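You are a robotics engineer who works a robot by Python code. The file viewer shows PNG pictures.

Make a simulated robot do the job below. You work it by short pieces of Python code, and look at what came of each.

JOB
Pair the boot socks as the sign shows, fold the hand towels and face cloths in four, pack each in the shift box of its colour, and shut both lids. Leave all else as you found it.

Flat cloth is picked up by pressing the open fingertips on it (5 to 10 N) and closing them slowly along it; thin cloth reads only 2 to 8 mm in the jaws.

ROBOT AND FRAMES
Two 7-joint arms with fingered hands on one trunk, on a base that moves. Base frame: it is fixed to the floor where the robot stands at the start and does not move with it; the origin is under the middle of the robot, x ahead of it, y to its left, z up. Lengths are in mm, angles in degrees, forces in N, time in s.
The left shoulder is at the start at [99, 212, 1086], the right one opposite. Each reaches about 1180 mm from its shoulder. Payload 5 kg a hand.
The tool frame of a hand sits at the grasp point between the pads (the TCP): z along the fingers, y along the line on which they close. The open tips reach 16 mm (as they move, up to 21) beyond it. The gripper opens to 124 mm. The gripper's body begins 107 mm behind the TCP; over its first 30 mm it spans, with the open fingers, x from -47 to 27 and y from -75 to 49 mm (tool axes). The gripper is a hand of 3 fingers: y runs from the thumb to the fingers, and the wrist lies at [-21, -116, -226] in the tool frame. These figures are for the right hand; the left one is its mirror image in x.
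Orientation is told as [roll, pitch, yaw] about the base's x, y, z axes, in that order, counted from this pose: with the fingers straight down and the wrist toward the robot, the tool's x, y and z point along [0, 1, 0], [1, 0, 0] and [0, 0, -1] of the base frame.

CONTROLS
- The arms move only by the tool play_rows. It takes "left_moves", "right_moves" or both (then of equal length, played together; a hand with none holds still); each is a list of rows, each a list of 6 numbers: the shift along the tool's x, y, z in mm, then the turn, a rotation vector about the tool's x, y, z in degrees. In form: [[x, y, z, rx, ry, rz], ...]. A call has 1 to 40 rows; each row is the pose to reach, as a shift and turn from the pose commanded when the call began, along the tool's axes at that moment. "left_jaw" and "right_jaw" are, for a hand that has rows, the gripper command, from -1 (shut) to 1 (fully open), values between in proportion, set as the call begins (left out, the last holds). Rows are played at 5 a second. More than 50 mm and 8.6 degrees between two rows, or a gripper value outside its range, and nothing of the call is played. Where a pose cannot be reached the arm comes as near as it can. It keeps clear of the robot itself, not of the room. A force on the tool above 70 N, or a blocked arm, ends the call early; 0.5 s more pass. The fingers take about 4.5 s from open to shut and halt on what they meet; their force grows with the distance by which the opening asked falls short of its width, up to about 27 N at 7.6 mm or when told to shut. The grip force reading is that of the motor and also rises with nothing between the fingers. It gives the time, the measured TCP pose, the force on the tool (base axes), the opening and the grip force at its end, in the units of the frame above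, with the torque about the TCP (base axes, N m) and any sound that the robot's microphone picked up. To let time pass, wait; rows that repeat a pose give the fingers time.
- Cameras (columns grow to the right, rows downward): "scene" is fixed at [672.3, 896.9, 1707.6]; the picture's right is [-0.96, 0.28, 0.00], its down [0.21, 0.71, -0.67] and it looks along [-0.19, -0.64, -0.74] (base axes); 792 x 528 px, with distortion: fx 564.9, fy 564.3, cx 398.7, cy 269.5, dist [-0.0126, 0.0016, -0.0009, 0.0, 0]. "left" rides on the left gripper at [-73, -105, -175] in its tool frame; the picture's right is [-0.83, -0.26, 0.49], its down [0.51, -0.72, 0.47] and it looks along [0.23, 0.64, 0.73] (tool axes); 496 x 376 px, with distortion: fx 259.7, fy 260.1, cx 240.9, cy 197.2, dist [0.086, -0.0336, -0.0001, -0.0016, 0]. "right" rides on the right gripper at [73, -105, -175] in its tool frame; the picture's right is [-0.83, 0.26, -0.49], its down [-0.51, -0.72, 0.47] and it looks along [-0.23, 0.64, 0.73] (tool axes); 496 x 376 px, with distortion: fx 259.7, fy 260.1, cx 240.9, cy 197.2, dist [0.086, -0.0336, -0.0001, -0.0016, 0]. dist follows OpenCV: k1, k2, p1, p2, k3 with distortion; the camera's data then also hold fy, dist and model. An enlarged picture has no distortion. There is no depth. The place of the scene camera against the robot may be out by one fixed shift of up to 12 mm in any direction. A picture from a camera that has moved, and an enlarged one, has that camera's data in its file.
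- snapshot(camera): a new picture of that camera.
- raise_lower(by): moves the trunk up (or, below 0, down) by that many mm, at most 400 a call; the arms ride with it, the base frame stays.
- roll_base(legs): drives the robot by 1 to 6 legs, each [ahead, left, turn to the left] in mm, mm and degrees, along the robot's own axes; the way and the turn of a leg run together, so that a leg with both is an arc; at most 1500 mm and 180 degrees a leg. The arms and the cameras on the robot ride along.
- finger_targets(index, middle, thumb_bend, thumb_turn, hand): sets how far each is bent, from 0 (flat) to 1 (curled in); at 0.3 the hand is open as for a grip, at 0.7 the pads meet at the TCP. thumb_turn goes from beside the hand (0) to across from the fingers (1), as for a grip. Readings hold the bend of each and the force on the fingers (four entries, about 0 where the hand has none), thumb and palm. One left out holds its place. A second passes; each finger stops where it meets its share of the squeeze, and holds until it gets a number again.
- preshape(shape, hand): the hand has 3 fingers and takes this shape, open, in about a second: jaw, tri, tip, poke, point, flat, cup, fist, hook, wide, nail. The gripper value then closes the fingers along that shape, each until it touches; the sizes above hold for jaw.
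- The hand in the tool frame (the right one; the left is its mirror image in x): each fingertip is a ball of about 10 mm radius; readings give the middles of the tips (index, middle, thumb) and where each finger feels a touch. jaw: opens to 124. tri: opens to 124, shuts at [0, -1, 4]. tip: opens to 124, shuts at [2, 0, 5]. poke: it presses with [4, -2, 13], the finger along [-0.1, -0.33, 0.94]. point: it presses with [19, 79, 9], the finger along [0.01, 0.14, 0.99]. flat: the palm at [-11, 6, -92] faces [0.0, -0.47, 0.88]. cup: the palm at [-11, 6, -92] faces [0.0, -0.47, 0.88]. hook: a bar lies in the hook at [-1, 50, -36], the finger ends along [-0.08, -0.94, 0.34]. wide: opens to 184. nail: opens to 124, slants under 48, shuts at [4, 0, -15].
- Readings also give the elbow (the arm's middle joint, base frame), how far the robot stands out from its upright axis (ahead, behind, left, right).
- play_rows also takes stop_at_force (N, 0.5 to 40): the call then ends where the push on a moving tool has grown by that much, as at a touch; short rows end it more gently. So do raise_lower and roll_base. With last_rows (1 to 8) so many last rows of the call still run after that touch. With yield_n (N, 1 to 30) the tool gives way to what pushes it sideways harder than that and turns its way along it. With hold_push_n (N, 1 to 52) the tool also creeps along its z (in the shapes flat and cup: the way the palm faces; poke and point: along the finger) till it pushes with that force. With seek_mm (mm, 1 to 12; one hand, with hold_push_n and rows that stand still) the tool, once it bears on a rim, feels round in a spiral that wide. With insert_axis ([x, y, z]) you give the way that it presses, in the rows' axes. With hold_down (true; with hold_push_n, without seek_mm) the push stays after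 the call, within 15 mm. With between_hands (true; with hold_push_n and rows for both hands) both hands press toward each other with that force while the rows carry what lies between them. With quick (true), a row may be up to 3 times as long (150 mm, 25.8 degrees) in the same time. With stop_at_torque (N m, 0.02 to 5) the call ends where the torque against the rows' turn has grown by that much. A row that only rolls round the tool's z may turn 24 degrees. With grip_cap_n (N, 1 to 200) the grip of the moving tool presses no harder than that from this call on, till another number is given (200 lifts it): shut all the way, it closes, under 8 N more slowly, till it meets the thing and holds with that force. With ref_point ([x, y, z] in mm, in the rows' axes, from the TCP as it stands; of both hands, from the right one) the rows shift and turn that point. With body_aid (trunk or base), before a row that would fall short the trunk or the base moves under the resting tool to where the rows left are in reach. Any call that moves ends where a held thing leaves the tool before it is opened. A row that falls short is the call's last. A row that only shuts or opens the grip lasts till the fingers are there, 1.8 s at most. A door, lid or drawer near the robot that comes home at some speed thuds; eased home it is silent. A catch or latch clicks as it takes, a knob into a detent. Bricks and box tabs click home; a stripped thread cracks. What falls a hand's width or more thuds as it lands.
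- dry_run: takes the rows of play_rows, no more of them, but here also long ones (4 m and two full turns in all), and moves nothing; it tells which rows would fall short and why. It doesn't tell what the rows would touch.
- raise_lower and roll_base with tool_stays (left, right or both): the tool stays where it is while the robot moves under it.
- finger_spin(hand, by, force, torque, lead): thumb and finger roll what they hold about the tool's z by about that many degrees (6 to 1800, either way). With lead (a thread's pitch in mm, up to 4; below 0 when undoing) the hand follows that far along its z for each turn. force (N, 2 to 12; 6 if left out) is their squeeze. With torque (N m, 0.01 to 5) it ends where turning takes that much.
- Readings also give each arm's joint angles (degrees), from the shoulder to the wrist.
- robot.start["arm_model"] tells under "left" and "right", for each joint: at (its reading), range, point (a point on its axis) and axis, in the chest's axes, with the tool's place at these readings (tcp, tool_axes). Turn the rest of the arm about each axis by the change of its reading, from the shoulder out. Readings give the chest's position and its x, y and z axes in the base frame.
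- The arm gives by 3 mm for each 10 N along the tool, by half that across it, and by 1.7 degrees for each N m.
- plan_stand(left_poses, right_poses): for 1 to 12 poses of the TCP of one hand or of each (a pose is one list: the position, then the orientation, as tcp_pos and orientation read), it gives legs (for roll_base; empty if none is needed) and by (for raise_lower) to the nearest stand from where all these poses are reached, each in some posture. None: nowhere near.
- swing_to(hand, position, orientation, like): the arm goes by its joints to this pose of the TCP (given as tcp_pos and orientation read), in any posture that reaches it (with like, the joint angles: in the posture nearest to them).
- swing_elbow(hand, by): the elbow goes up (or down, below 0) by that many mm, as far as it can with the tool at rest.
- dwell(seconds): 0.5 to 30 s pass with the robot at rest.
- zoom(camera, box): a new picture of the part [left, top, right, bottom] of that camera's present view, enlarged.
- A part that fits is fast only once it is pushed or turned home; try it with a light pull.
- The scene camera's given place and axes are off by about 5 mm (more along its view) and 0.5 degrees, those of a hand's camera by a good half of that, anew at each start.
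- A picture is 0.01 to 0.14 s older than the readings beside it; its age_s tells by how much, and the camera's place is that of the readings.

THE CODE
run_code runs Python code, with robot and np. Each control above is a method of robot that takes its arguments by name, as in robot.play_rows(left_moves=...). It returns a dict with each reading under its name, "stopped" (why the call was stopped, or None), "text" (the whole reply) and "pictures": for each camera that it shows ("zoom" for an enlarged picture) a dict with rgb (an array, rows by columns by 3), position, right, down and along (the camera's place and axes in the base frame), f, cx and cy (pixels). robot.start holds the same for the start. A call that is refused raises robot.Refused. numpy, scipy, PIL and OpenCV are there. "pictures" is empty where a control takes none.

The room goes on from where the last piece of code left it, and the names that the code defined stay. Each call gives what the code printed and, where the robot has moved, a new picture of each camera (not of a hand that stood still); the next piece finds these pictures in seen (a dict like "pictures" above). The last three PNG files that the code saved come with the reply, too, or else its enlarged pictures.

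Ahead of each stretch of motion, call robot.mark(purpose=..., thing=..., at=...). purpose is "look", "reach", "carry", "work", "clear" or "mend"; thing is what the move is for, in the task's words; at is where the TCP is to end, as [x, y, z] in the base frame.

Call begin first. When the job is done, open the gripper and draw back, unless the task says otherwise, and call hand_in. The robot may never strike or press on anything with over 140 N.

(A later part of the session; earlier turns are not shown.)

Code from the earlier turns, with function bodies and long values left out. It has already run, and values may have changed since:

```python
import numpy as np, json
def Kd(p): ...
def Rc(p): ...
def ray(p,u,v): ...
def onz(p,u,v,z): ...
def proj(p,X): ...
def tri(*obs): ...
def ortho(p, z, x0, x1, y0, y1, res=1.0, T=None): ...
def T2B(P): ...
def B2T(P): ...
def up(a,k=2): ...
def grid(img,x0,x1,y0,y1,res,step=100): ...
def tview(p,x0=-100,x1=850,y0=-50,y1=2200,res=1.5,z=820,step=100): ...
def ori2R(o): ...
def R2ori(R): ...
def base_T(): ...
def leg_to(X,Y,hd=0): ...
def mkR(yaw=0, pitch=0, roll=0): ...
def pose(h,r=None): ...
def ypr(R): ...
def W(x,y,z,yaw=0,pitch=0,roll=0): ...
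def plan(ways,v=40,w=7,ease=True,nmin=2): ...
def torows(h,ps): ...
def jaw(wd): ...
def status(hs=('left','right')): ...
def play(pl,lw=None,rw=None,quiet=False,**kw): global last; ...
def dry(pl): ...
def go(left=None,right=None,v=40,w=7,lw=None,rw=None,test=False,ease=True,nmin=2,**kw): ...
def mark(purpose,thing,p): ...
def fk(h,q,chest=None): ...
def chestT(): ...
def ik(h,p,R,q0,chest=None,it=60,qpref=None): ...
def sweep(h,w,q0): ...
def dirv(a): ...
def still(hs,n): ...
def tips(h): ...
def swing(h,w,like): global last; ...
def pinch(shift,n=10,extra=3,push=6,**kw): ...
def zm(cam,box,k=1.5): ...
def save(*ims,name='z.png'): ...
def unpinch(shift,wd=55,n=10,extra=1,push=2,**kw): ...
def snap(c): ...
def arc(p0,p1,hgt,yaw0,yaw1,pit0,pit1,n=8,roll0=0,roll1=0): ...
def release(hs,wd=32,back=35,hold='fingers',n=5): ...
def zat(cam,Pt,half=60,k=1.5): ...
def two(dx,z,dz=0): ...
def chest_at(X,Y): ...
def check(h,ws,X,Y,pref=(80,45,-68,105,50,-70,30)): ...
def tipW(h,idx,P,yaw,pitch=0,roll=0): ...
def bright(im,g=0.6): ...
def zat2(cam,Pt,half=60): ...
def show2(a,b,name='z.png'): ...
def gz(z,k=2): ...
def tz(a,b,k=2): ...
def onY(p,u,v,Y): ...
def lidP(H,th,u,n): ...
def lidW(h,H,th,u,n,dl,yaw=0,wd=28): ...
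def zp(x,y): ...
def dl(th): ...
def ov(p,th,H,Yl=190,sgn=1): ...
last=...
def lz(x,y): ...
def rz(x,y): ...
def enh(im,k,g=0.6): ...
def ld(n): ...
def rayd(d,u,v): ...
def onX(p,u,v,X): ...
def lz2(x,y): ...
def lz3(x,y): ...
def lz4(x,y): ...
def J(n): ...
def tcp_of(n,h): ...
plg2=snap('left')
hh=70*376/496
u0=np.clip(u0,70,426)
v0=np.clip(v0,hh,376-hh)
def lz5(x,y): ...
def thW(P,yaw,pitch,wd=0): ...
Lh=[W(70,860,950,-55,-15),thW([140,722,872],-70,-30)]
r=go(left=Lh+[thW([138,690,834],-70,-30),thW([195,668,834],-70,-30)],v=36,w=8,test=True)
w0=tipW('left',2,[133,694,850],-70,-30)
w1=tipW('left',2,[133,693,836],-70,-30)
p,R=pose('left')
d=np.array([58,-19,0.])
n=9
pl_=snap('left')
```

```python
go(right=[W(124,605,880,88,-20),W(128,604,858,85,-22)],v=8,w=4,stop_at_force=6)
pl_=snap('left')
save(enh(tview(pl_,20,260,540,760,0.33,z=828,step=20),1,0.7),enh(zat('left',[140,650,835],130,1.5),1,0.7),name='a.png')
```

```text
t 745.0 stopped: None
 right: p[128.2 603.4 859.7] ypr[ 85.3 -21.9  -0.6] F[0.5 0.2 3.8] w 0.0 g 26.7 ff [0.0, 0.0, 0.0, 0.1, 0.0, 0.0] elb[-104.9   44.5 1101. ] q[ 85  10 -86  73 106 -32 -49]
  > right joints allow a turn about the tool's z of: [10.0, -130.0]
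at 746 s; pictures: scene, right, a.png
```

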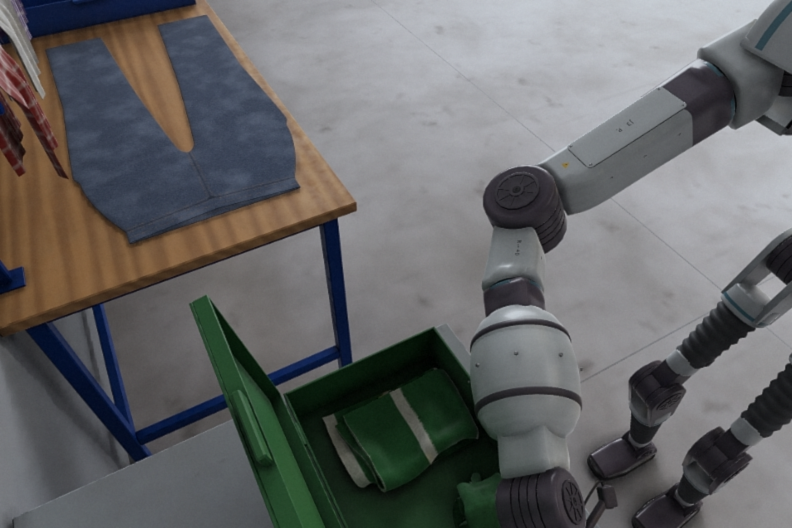

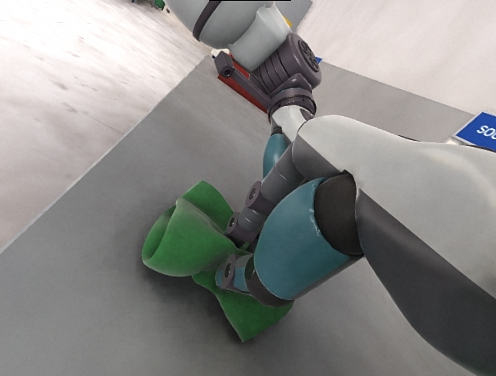

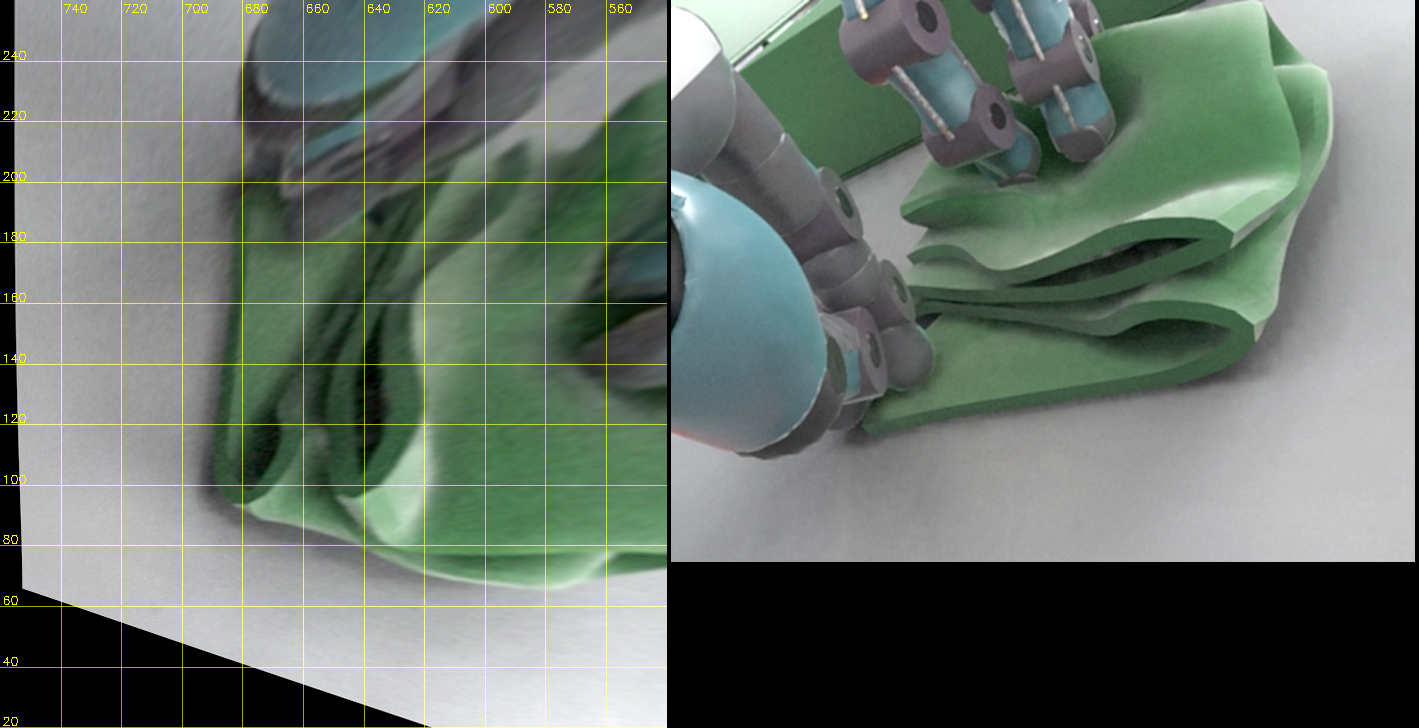

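```python
pl0,_=pose('left')
R1=[W(128,602,864,85,-20),W(126,598,900,82,-14),W(110,520,985,55,-6),W(90,430,1020,20,0)]
L1=[(pl0+[0,1,6],_),W(192,690,880,-62,-24),W(178,705,905,-30,-10),W(168,700,905,0,0)]
r=go(left=L1,right=R1,v=26,w=7,test=True); print(r['text'][:200])
if 'every row' in r['text']:
    mark('mend','green face cloth',[168,665,838])
    go(left=[pose('left')],right=R1[:1],v=2,w=2,nmin=4,rw=42,quiet=True)
    go(left=L1[1:],right=R1[1:],v=24,w=7,lw=45)
    pl_=snap('left')
    save(enh(tview(pl_,20,280,500,760,0.35,z=828,step=20),1,0.7),enh(zat('left',[140,630,835],130,1.5),1,0.7),name='a.png')
```

```text
dry 14 rows: every row is in reach
left fingertips at the last pose, as now bent (base frame): [[421.0, 1006.0, 900.0], [415.0, 1029.0, 900.0], [425.0, 1017.0, 906.0]]
right fingertips at the last pose, as now bent (base frame): [[396.0, 743.0, 1014.0], [410.0, 724.0, 1012.0], [379.0, 723.0, 1014.0]]
every row is in reach
left fingertips at the last pose, as now bent (base frame): [[421.0, 1006.0, 900.0], [415.0, 1029.0, 900.0], [425.0, 1017.0, 906.0]]
right fingertips at the last pose, as now ben
t 750.7 stopped: stopped in row 4 (right hand): the held thing left the tool; the commanded pose is now the measured one
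 left: p[191.6 694.2 885.2] ypr[-56.9 -21.6  -0.3] F[ 0.6  0.1 -1. ] w 43.9 g 0.0 ff [0.0, 0.1, 0.1, 0.1, 0.1, 0.0] elb[-317.6  940.5 1159. ] q[ 66  65 -59  80 132 -43 -74]
 right: p[125.  591.4 914.4] ypr[ 77.5 -12.7   0.3] F[ 0.4 -0.2  0.1] w 38.6 g 0.1 ff [0.0, 0.1, 0.0, 0.0, 0.0, 0.1] elb[ -68.8   35.6 1211. ] q[100  10 -99  81  93 -28 -15]
  > left joints allow a turn about the tool's z of: [130.0, -30.0]
  > right joints allow a turn about the tool's z of: [0.0, -140.0]
  > stopped in row 4 (right hand): the held thing left the tool; the commanded pose is now the measured one
at 751 s; pictures: scene, right, left, a.png
```

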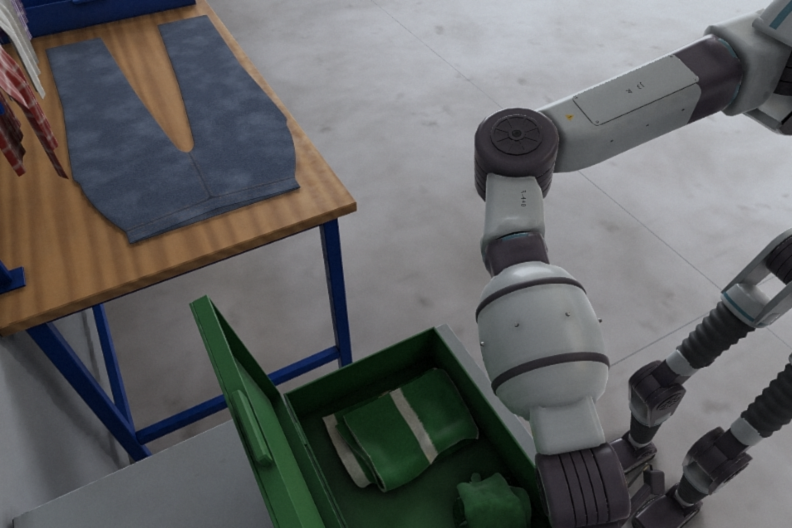

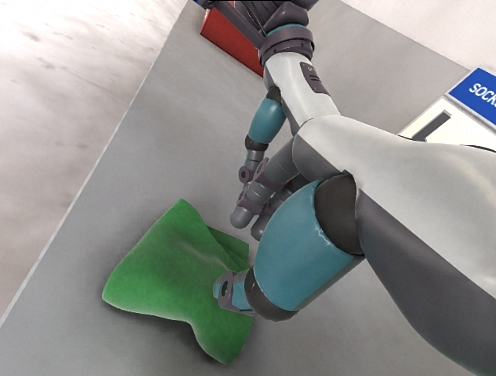

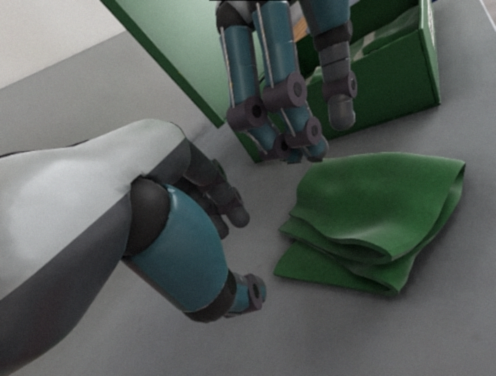

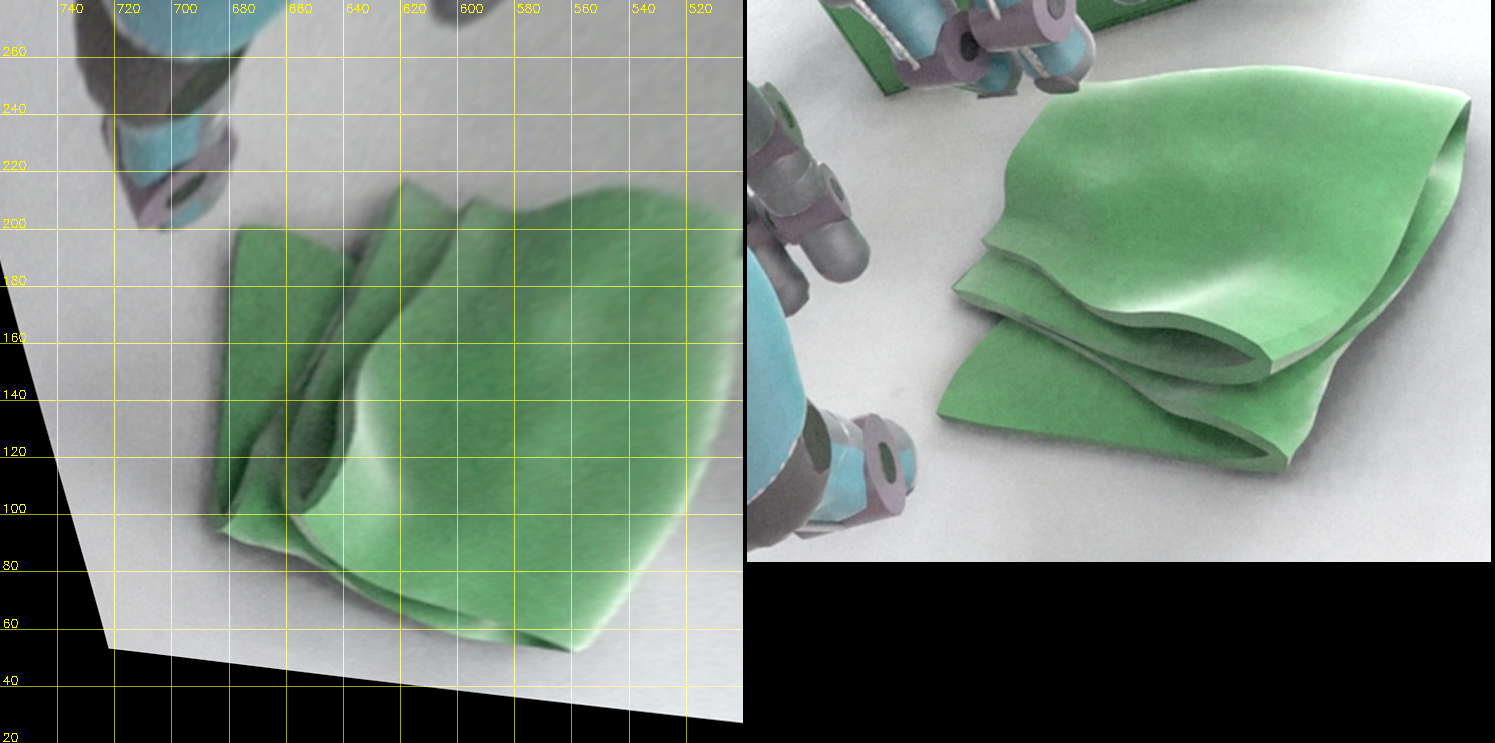

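```python
status()
print(base_T())
ps=snap('scene'); pl_=snap('left'); pr_=snap('right')
save(enh(pl_['rgb'],1.8),enh(pr_['rgb'],1.8),name='a.png')
save(tview(pl_,-50,450,350,900,0.6,z=825,step=50),tview(ps,-50,450,0,900,0.9,z=825,step=50),name='b.png')
save(enh(ps['rgb'],2,0.8),name='c.png')
```

```text
t 750.7 stopped: stopped in row 4 (right hand): the held thing left the tool; the commanded pose is now the measured one
 left: p[191.6 694.2 885.2] ypr[-56.9 -21.6  -0.3] F[ 0.6  0.1 -1. ] w 43.9 g 0.0 ff [0.0, 0.1, 0.1, 0.1, 0.1, 0.0] elb[-317.6  940.5 1159. ] q[ 66  65 -59  80 132 -43 -74]
 right: p[125.  591.4 914.4] ypr[ 77.5 -12.7   0.3] F[ 0.4 -0.2  0.1] w 38.6 g 0.1 ff [0.0, 0.1, 0.0, 0.0, 0.0, 0.1] elb[ -68.8   35.6 1211. ] q[100  10 -99  81  93 -28 -15]
  > left joints allow a turn about the tool's z of: [130.0, -30.0]
  > right joints allow a turn about the tool's z of: [0.0, -140.0]
  > stopped in row 4 (right hand): the held thing left the tool; the commanded pose is now the measured one
(array([-574.2,  318.2]), -2.549999999999999)
at 751 s; pictures: a.png, b.png, c.png
```

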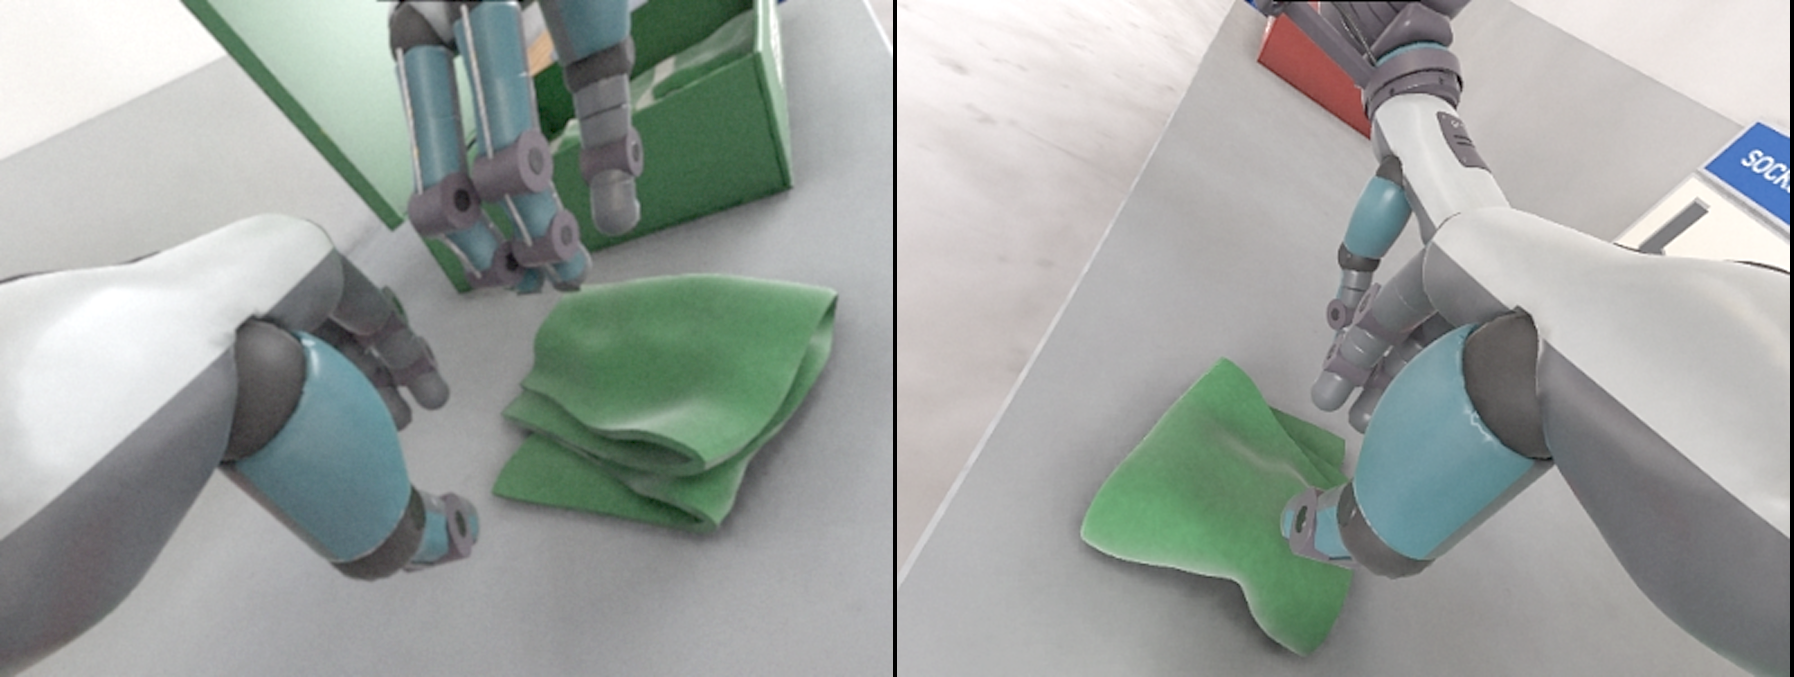

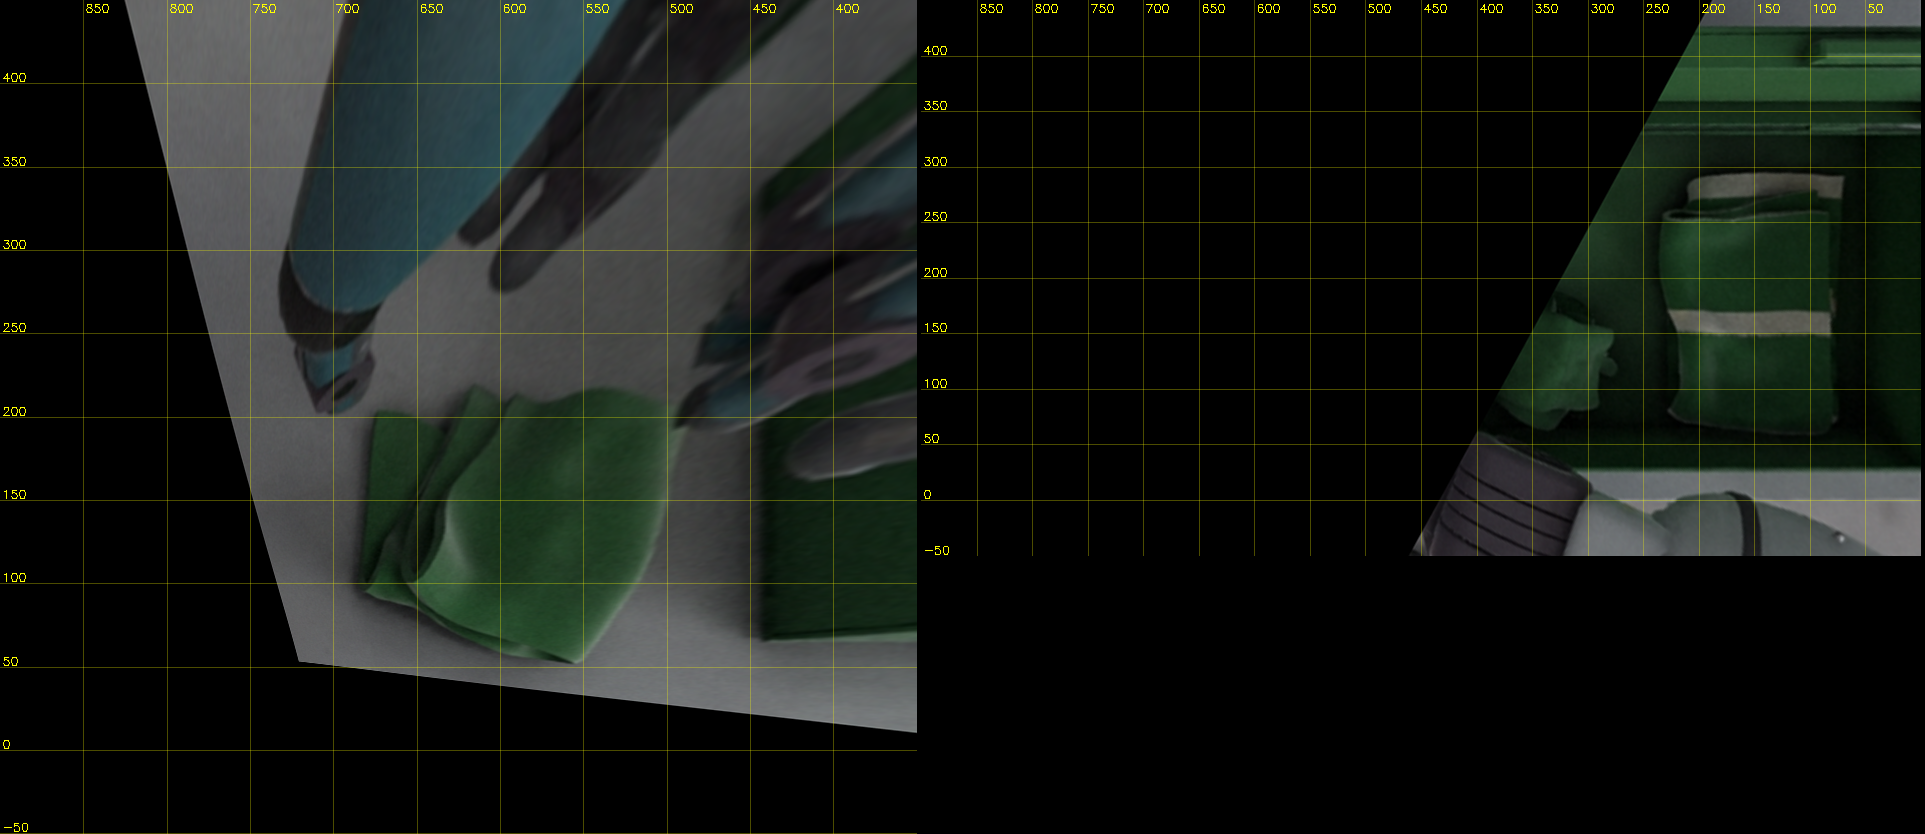

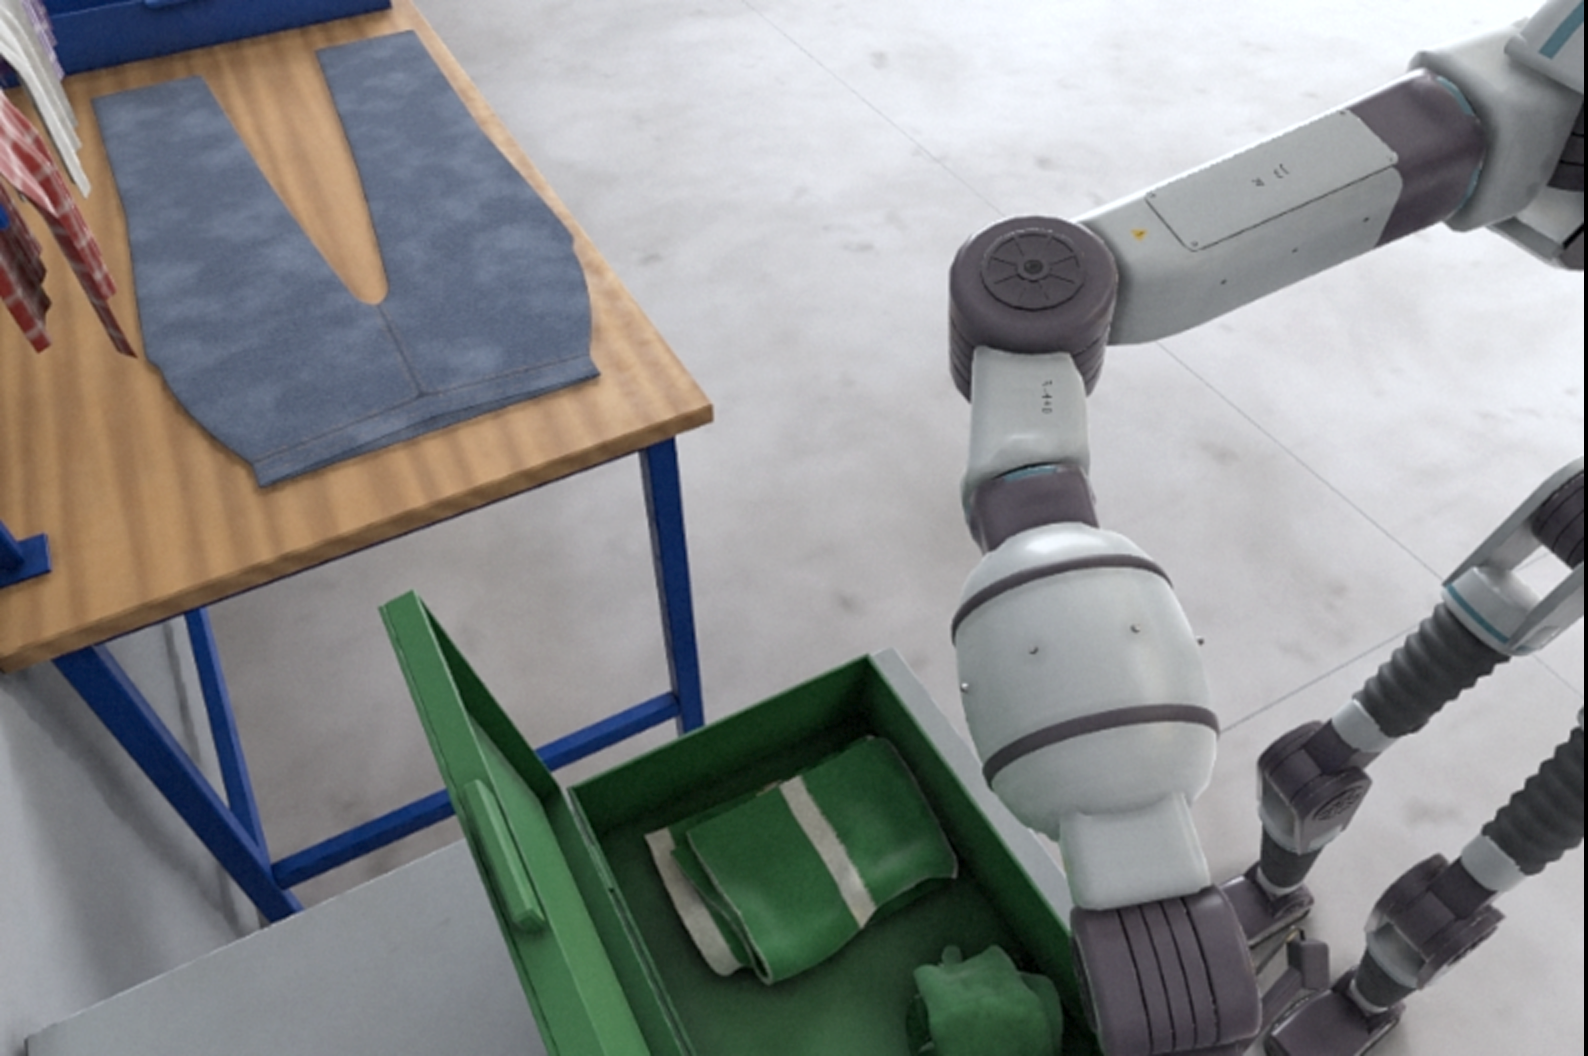

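```python
L=[W(180,700,892,-35,-12),W(170,672,880,-8,-1.5)]
Rr=[W(110,520,985,55,-6),W(90,430,1020,20,0)]
r=go(left=L,right=Rr,test=True); print(r['text'][:600])
save(tview(pr_,-50,800,400,1600,1.2,z=822,step=100),name='b.png')
```

```text
dry 10 rows: every row is in reach
left fingertips at the last pose, as now bent (base frame): [[456.0, 980.0, 876.0], [454.0, 1004.0, 876.0], [390.0, 983.0, 876.0]]
right fingertips at the last pose, as now bent (base frame): [[417.0, 755.0, 1015.0], [430.0, 736.0, 1015.0], [369.0, 715.0, 1016.0]]
every row is in reach
left fingertips at the last pose, as now bent (base frame): [[456.0, 980.0, 876.0], [454.0, 1004.0, 876.0], [390.0, 983.0, 876.0]]
right fingertips at the last pose, as now bent (base frame): [[417.0, 755.0, 1015.0], [430.0, 736.0, 1015.0], [369.0, 715.0, 1016.0]]
at 751 s; pictures: scene, b.png
```

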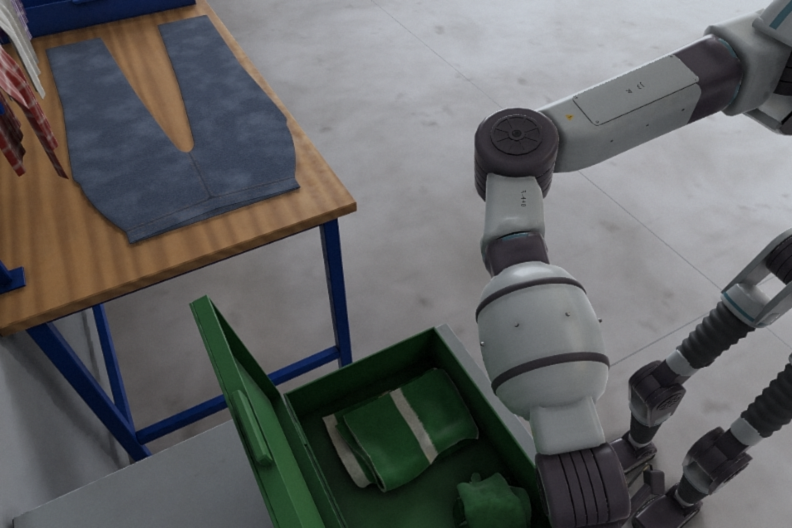

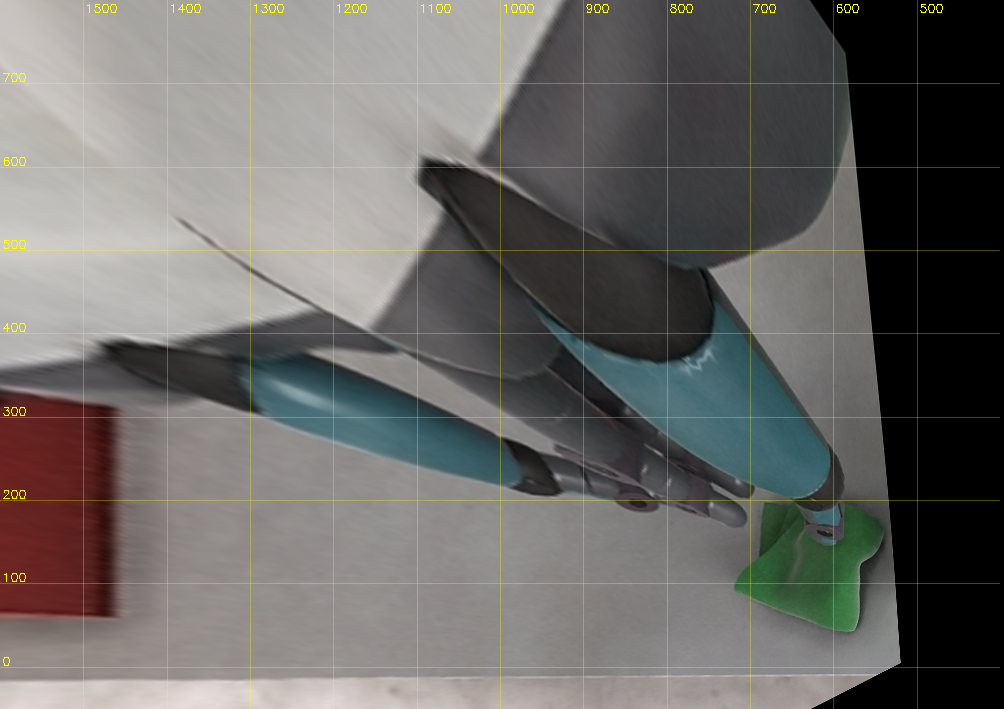

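```python
mark('mend','green face cloth',[170,670,875])
L=[W(180,702,892,-35,-12),W(170,670,875,-8,-1.5)]
go(left=L,right=Rr,lw=42,rw=45)
p=snap('left')
print(tips('left'))
save(enh(p['rgb'],1.8),tview(p,0,300,500,780,0.4,z=823,step=50),name='a.png')
```

```text
t 753.5 stopped: None
 left: p[169.7 669.7 875.9] ypr[-8.  -1.7  0.1] F[ 0.3  0.3 -0.6] w 42.6 g 0.1 ff [0.1, 0.1, 0.0, 0.0, 0.1, 0.0] elb[-307.   947.5 1199.8] q[ 79  67 -76 103  49 -46  43]
 right: p[  89.2  429.7 1020.8] ypr[19.9 -0.1 -0.1] F[ 0.1 -0.3 -0.5] w 42.6 g 0.2 ff [0.0, 0.0, 0.1, 0.1, 0.0, 0.0] elb[ -85.2  -61.1 1315.1] q[ 112   22 -100  110   52  -68   75]
  > left joints allow a turn about the tool's z of: [190.0, -140.0]
  > right joints allow a turn about the tool's z of: [110.0, -220.0]
[[199.3 657.2 871.9]
 [203.7 680.9 872. ]
 [137.7 674.4 871.2]]
at 754 s; pictures: scene, right, left, a.png
```

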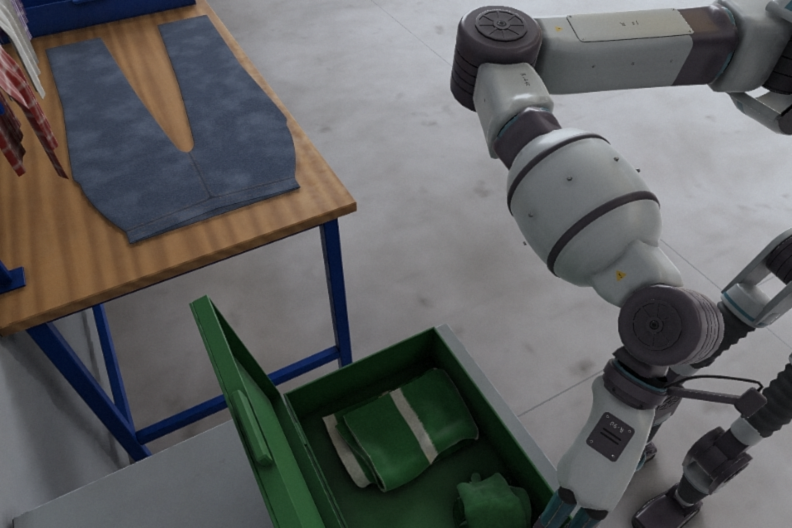

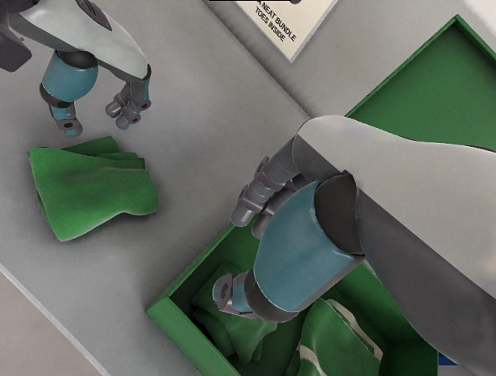

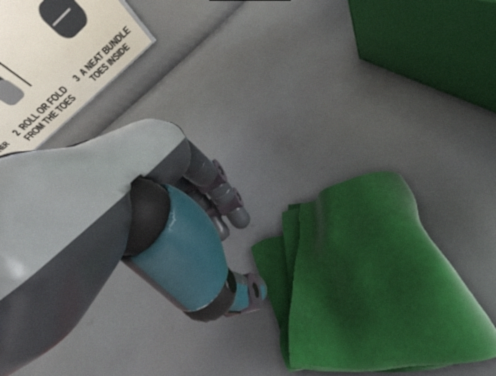

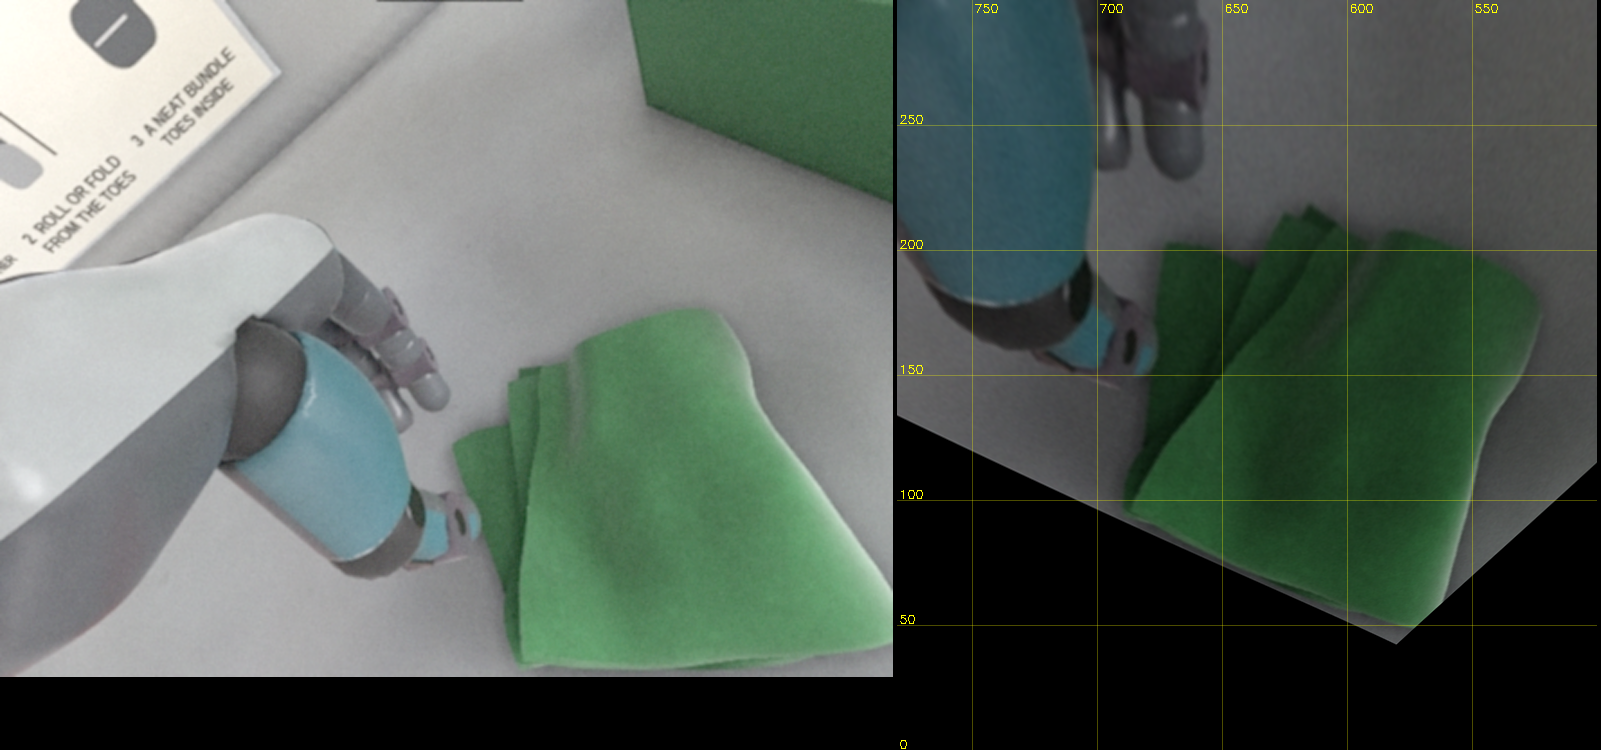

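```python
w=W(167,662,845,-12,-1.5)
print(np.array(last['left_fingertips'])@w[1].T+w[0])
mark('mend','green face cloth',[186,658,836])
go(left=[w],v=25,quiet=True)
play(still(['left'],5),hold_push_n=7)
print(tips('left'))
p=snap('left')
save(enh(p['rgb'],1.8),tview(p,0,300,500,780,0.4,z=823,step=50),name='a.png')
```

```text
[[195.7 647.4 840.9]
 [201.7 670.8 840.9]
 [135.5 669.  840.5]]
t 756.4 stopped: None
 left: p[167.6 662.1 836.9] ypr[-11.9  -1.3   0.1] F[-0.4 -0.   4.1] w 42.2 g 0.1 ff [0.1, 0.0, 0.1, 0.1, 0.1, 0.0] elb[-301.1  941.  1184.9] q[ 76  65 -77 100  49 -42  39]
  > left_mean force: [0.18, 0.4, 2.81]
  > right_mean force: [0.06, -0.3, -0.13]
  > left joints allow a turn about the tool's z of: [190.0, -150.0]
[[196.3 647.6 832.7]
 [202.3 671.  832.8]
 [136.4 669.2 833.1]]
at 756 s; pictures: scene, left, a.png
```

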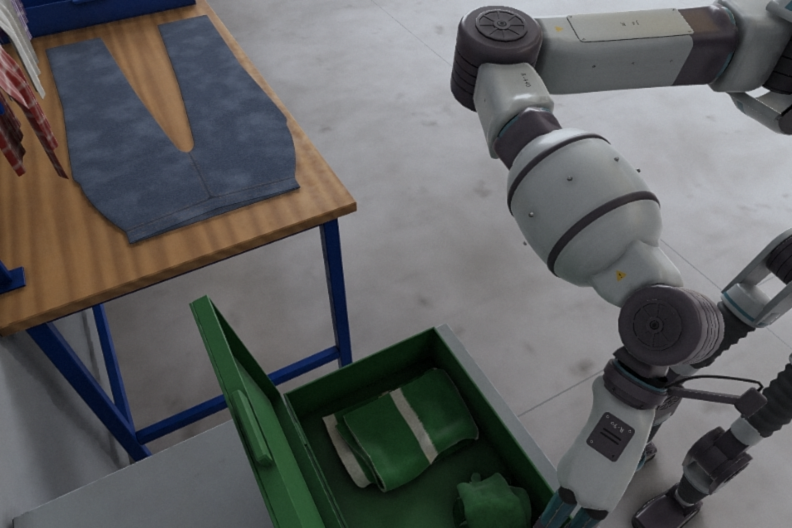

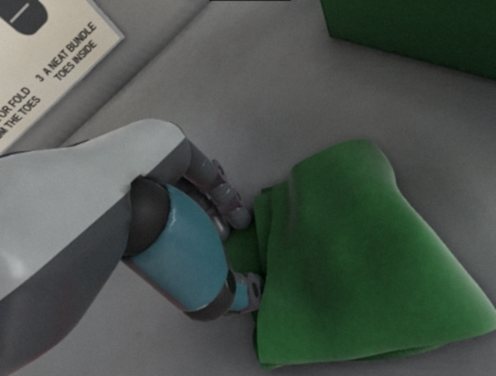

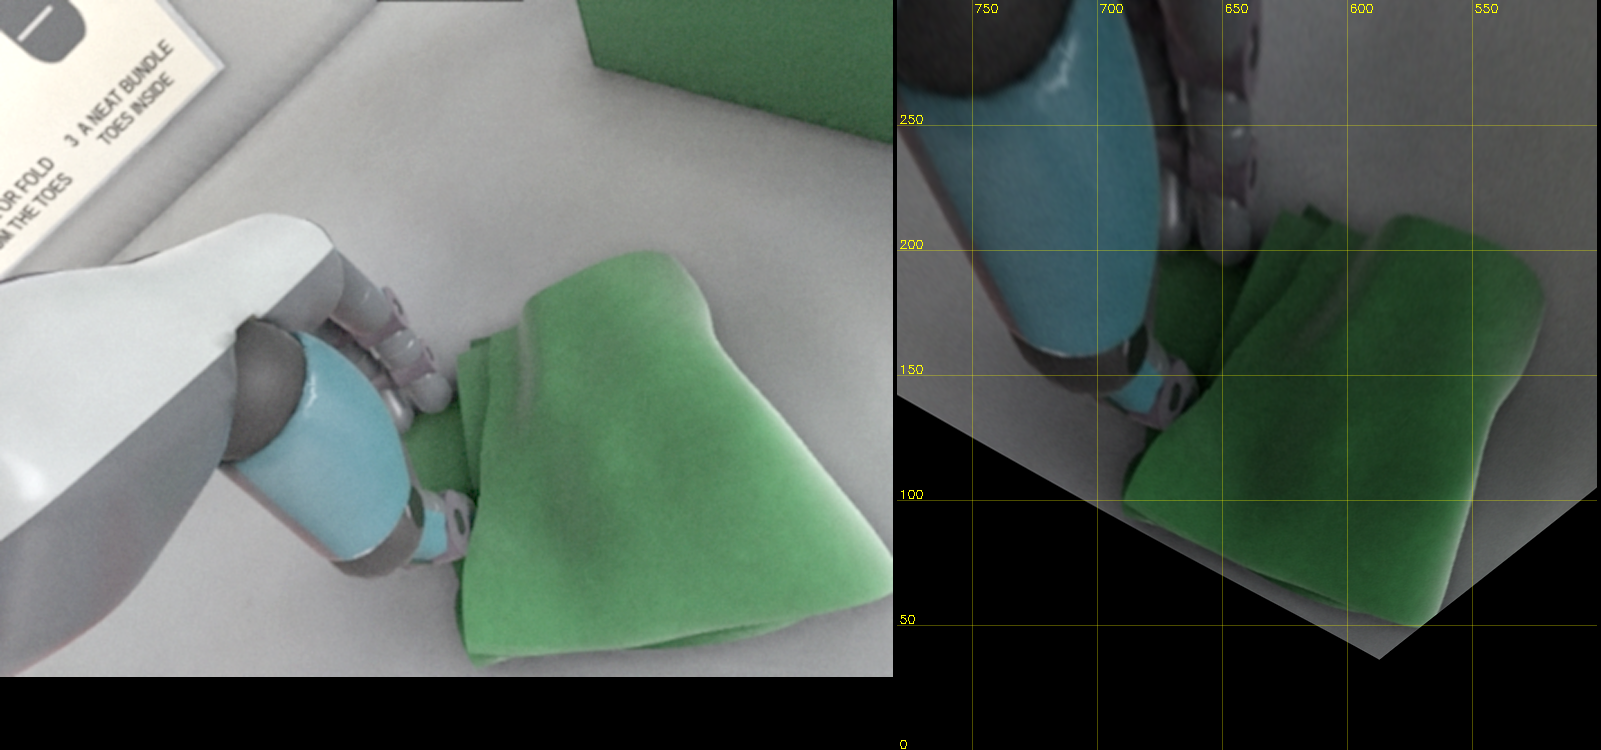

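```python
pinch({'left':12},n=8,extra=3,push=7)
p0,_=pose('left')
go(left=[W(p0[0]+8,p0[1]+12,875,-10,-1.5),W(p0[0]+20,p0[1]+40,950,-5,0)],v=28)
p=snap('left');q=snap('right')
save(enh(p['rgb'],1.8),enh(q['rgb'],1.8),name='a.png')
```

```text
t 759.1 stopped: None
 left: p[178.1 659.7 835.6] ypr[-11.9  -1.3   0.1] F[-1.4  0.4  4.9] w 0.7 g 26.6 ff [0.1, 0.1, 0.0, 0.0, 0.1, 0.0] elb[-293.3  935.2 1180.8] q[ 77  64 -77  98  50 -42  38]
  > left_mean force: [-1.81, 0.24, 5.45]
  > right_mean force: [0.13, -0.51, -0.39]
  > left joints allow a turn about the tool's z of: [180.0, -150.0]
t 760.8 stopped: None
 left: p[199.4 699.6 947.1] ypr[-5.4 -0.2 -0.2] F[ 0.   0.2 -1.1] w 0.0 g 27.0 ff [0.0, 0.0, 0.0, 0.0, 0.1, 0.0] elb[-298.5  948.7 1222. ] q[ 84  67 -73 100  58 -53  37]
  > left joints allow a turn about the tool's z of: [190.0, -140.0]
at 761 s; pictures: scene, left, a.png
```

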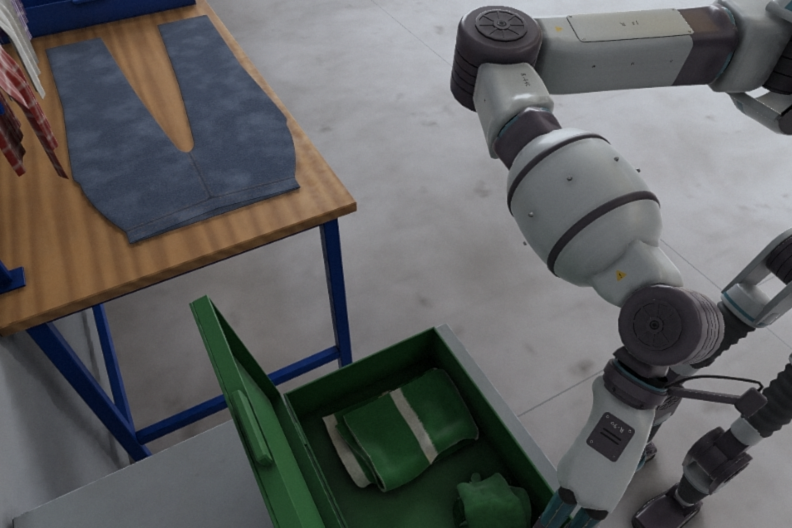

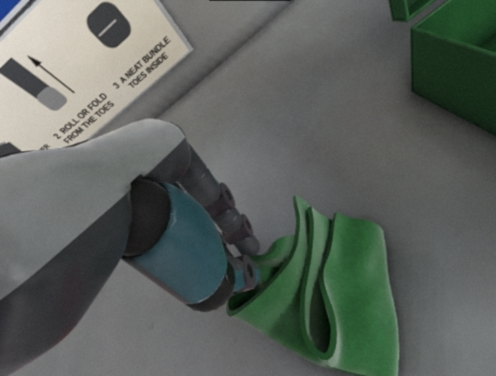

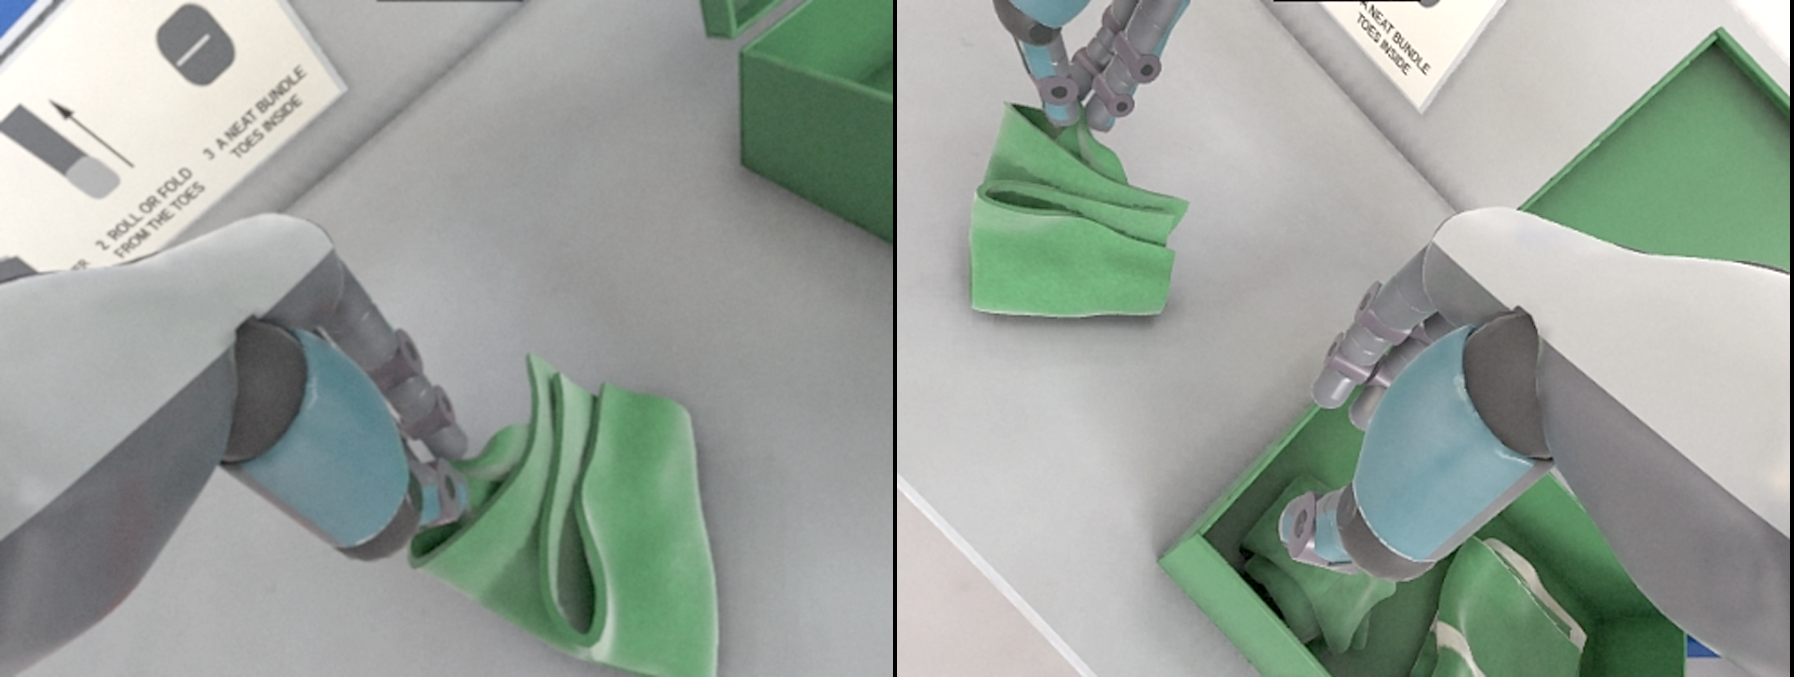

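```python
mark('mend','green face cloth',[255,770,1090])
go(left=[W(215,725,1020,-3,0),W(250,765,1090,0,0)],v=25)
p=snap('left');q=snap('right')
save(enh(p['rgb'],1.8),enh(q['rgb'],1.8),name='a.png')
```

```text
t 763.5 stopped: None
 left: p[ 250.   765.6 1090.3] ypr[0.1 0.  0.1] F[ 0.4  0.1 -0.8] w 0.0 g 26.9 ff [0.0, 0.0, 0.0, 0.0, 0.1, 0.1] elb[-276.4  942.7 1258.9] q[ 94  66 -68  91  67 -65  28]
  > left joints allow a turn about the tool's z of: [120.0, -170.0]
at 764 s; pictures: scene, left, a.png
```

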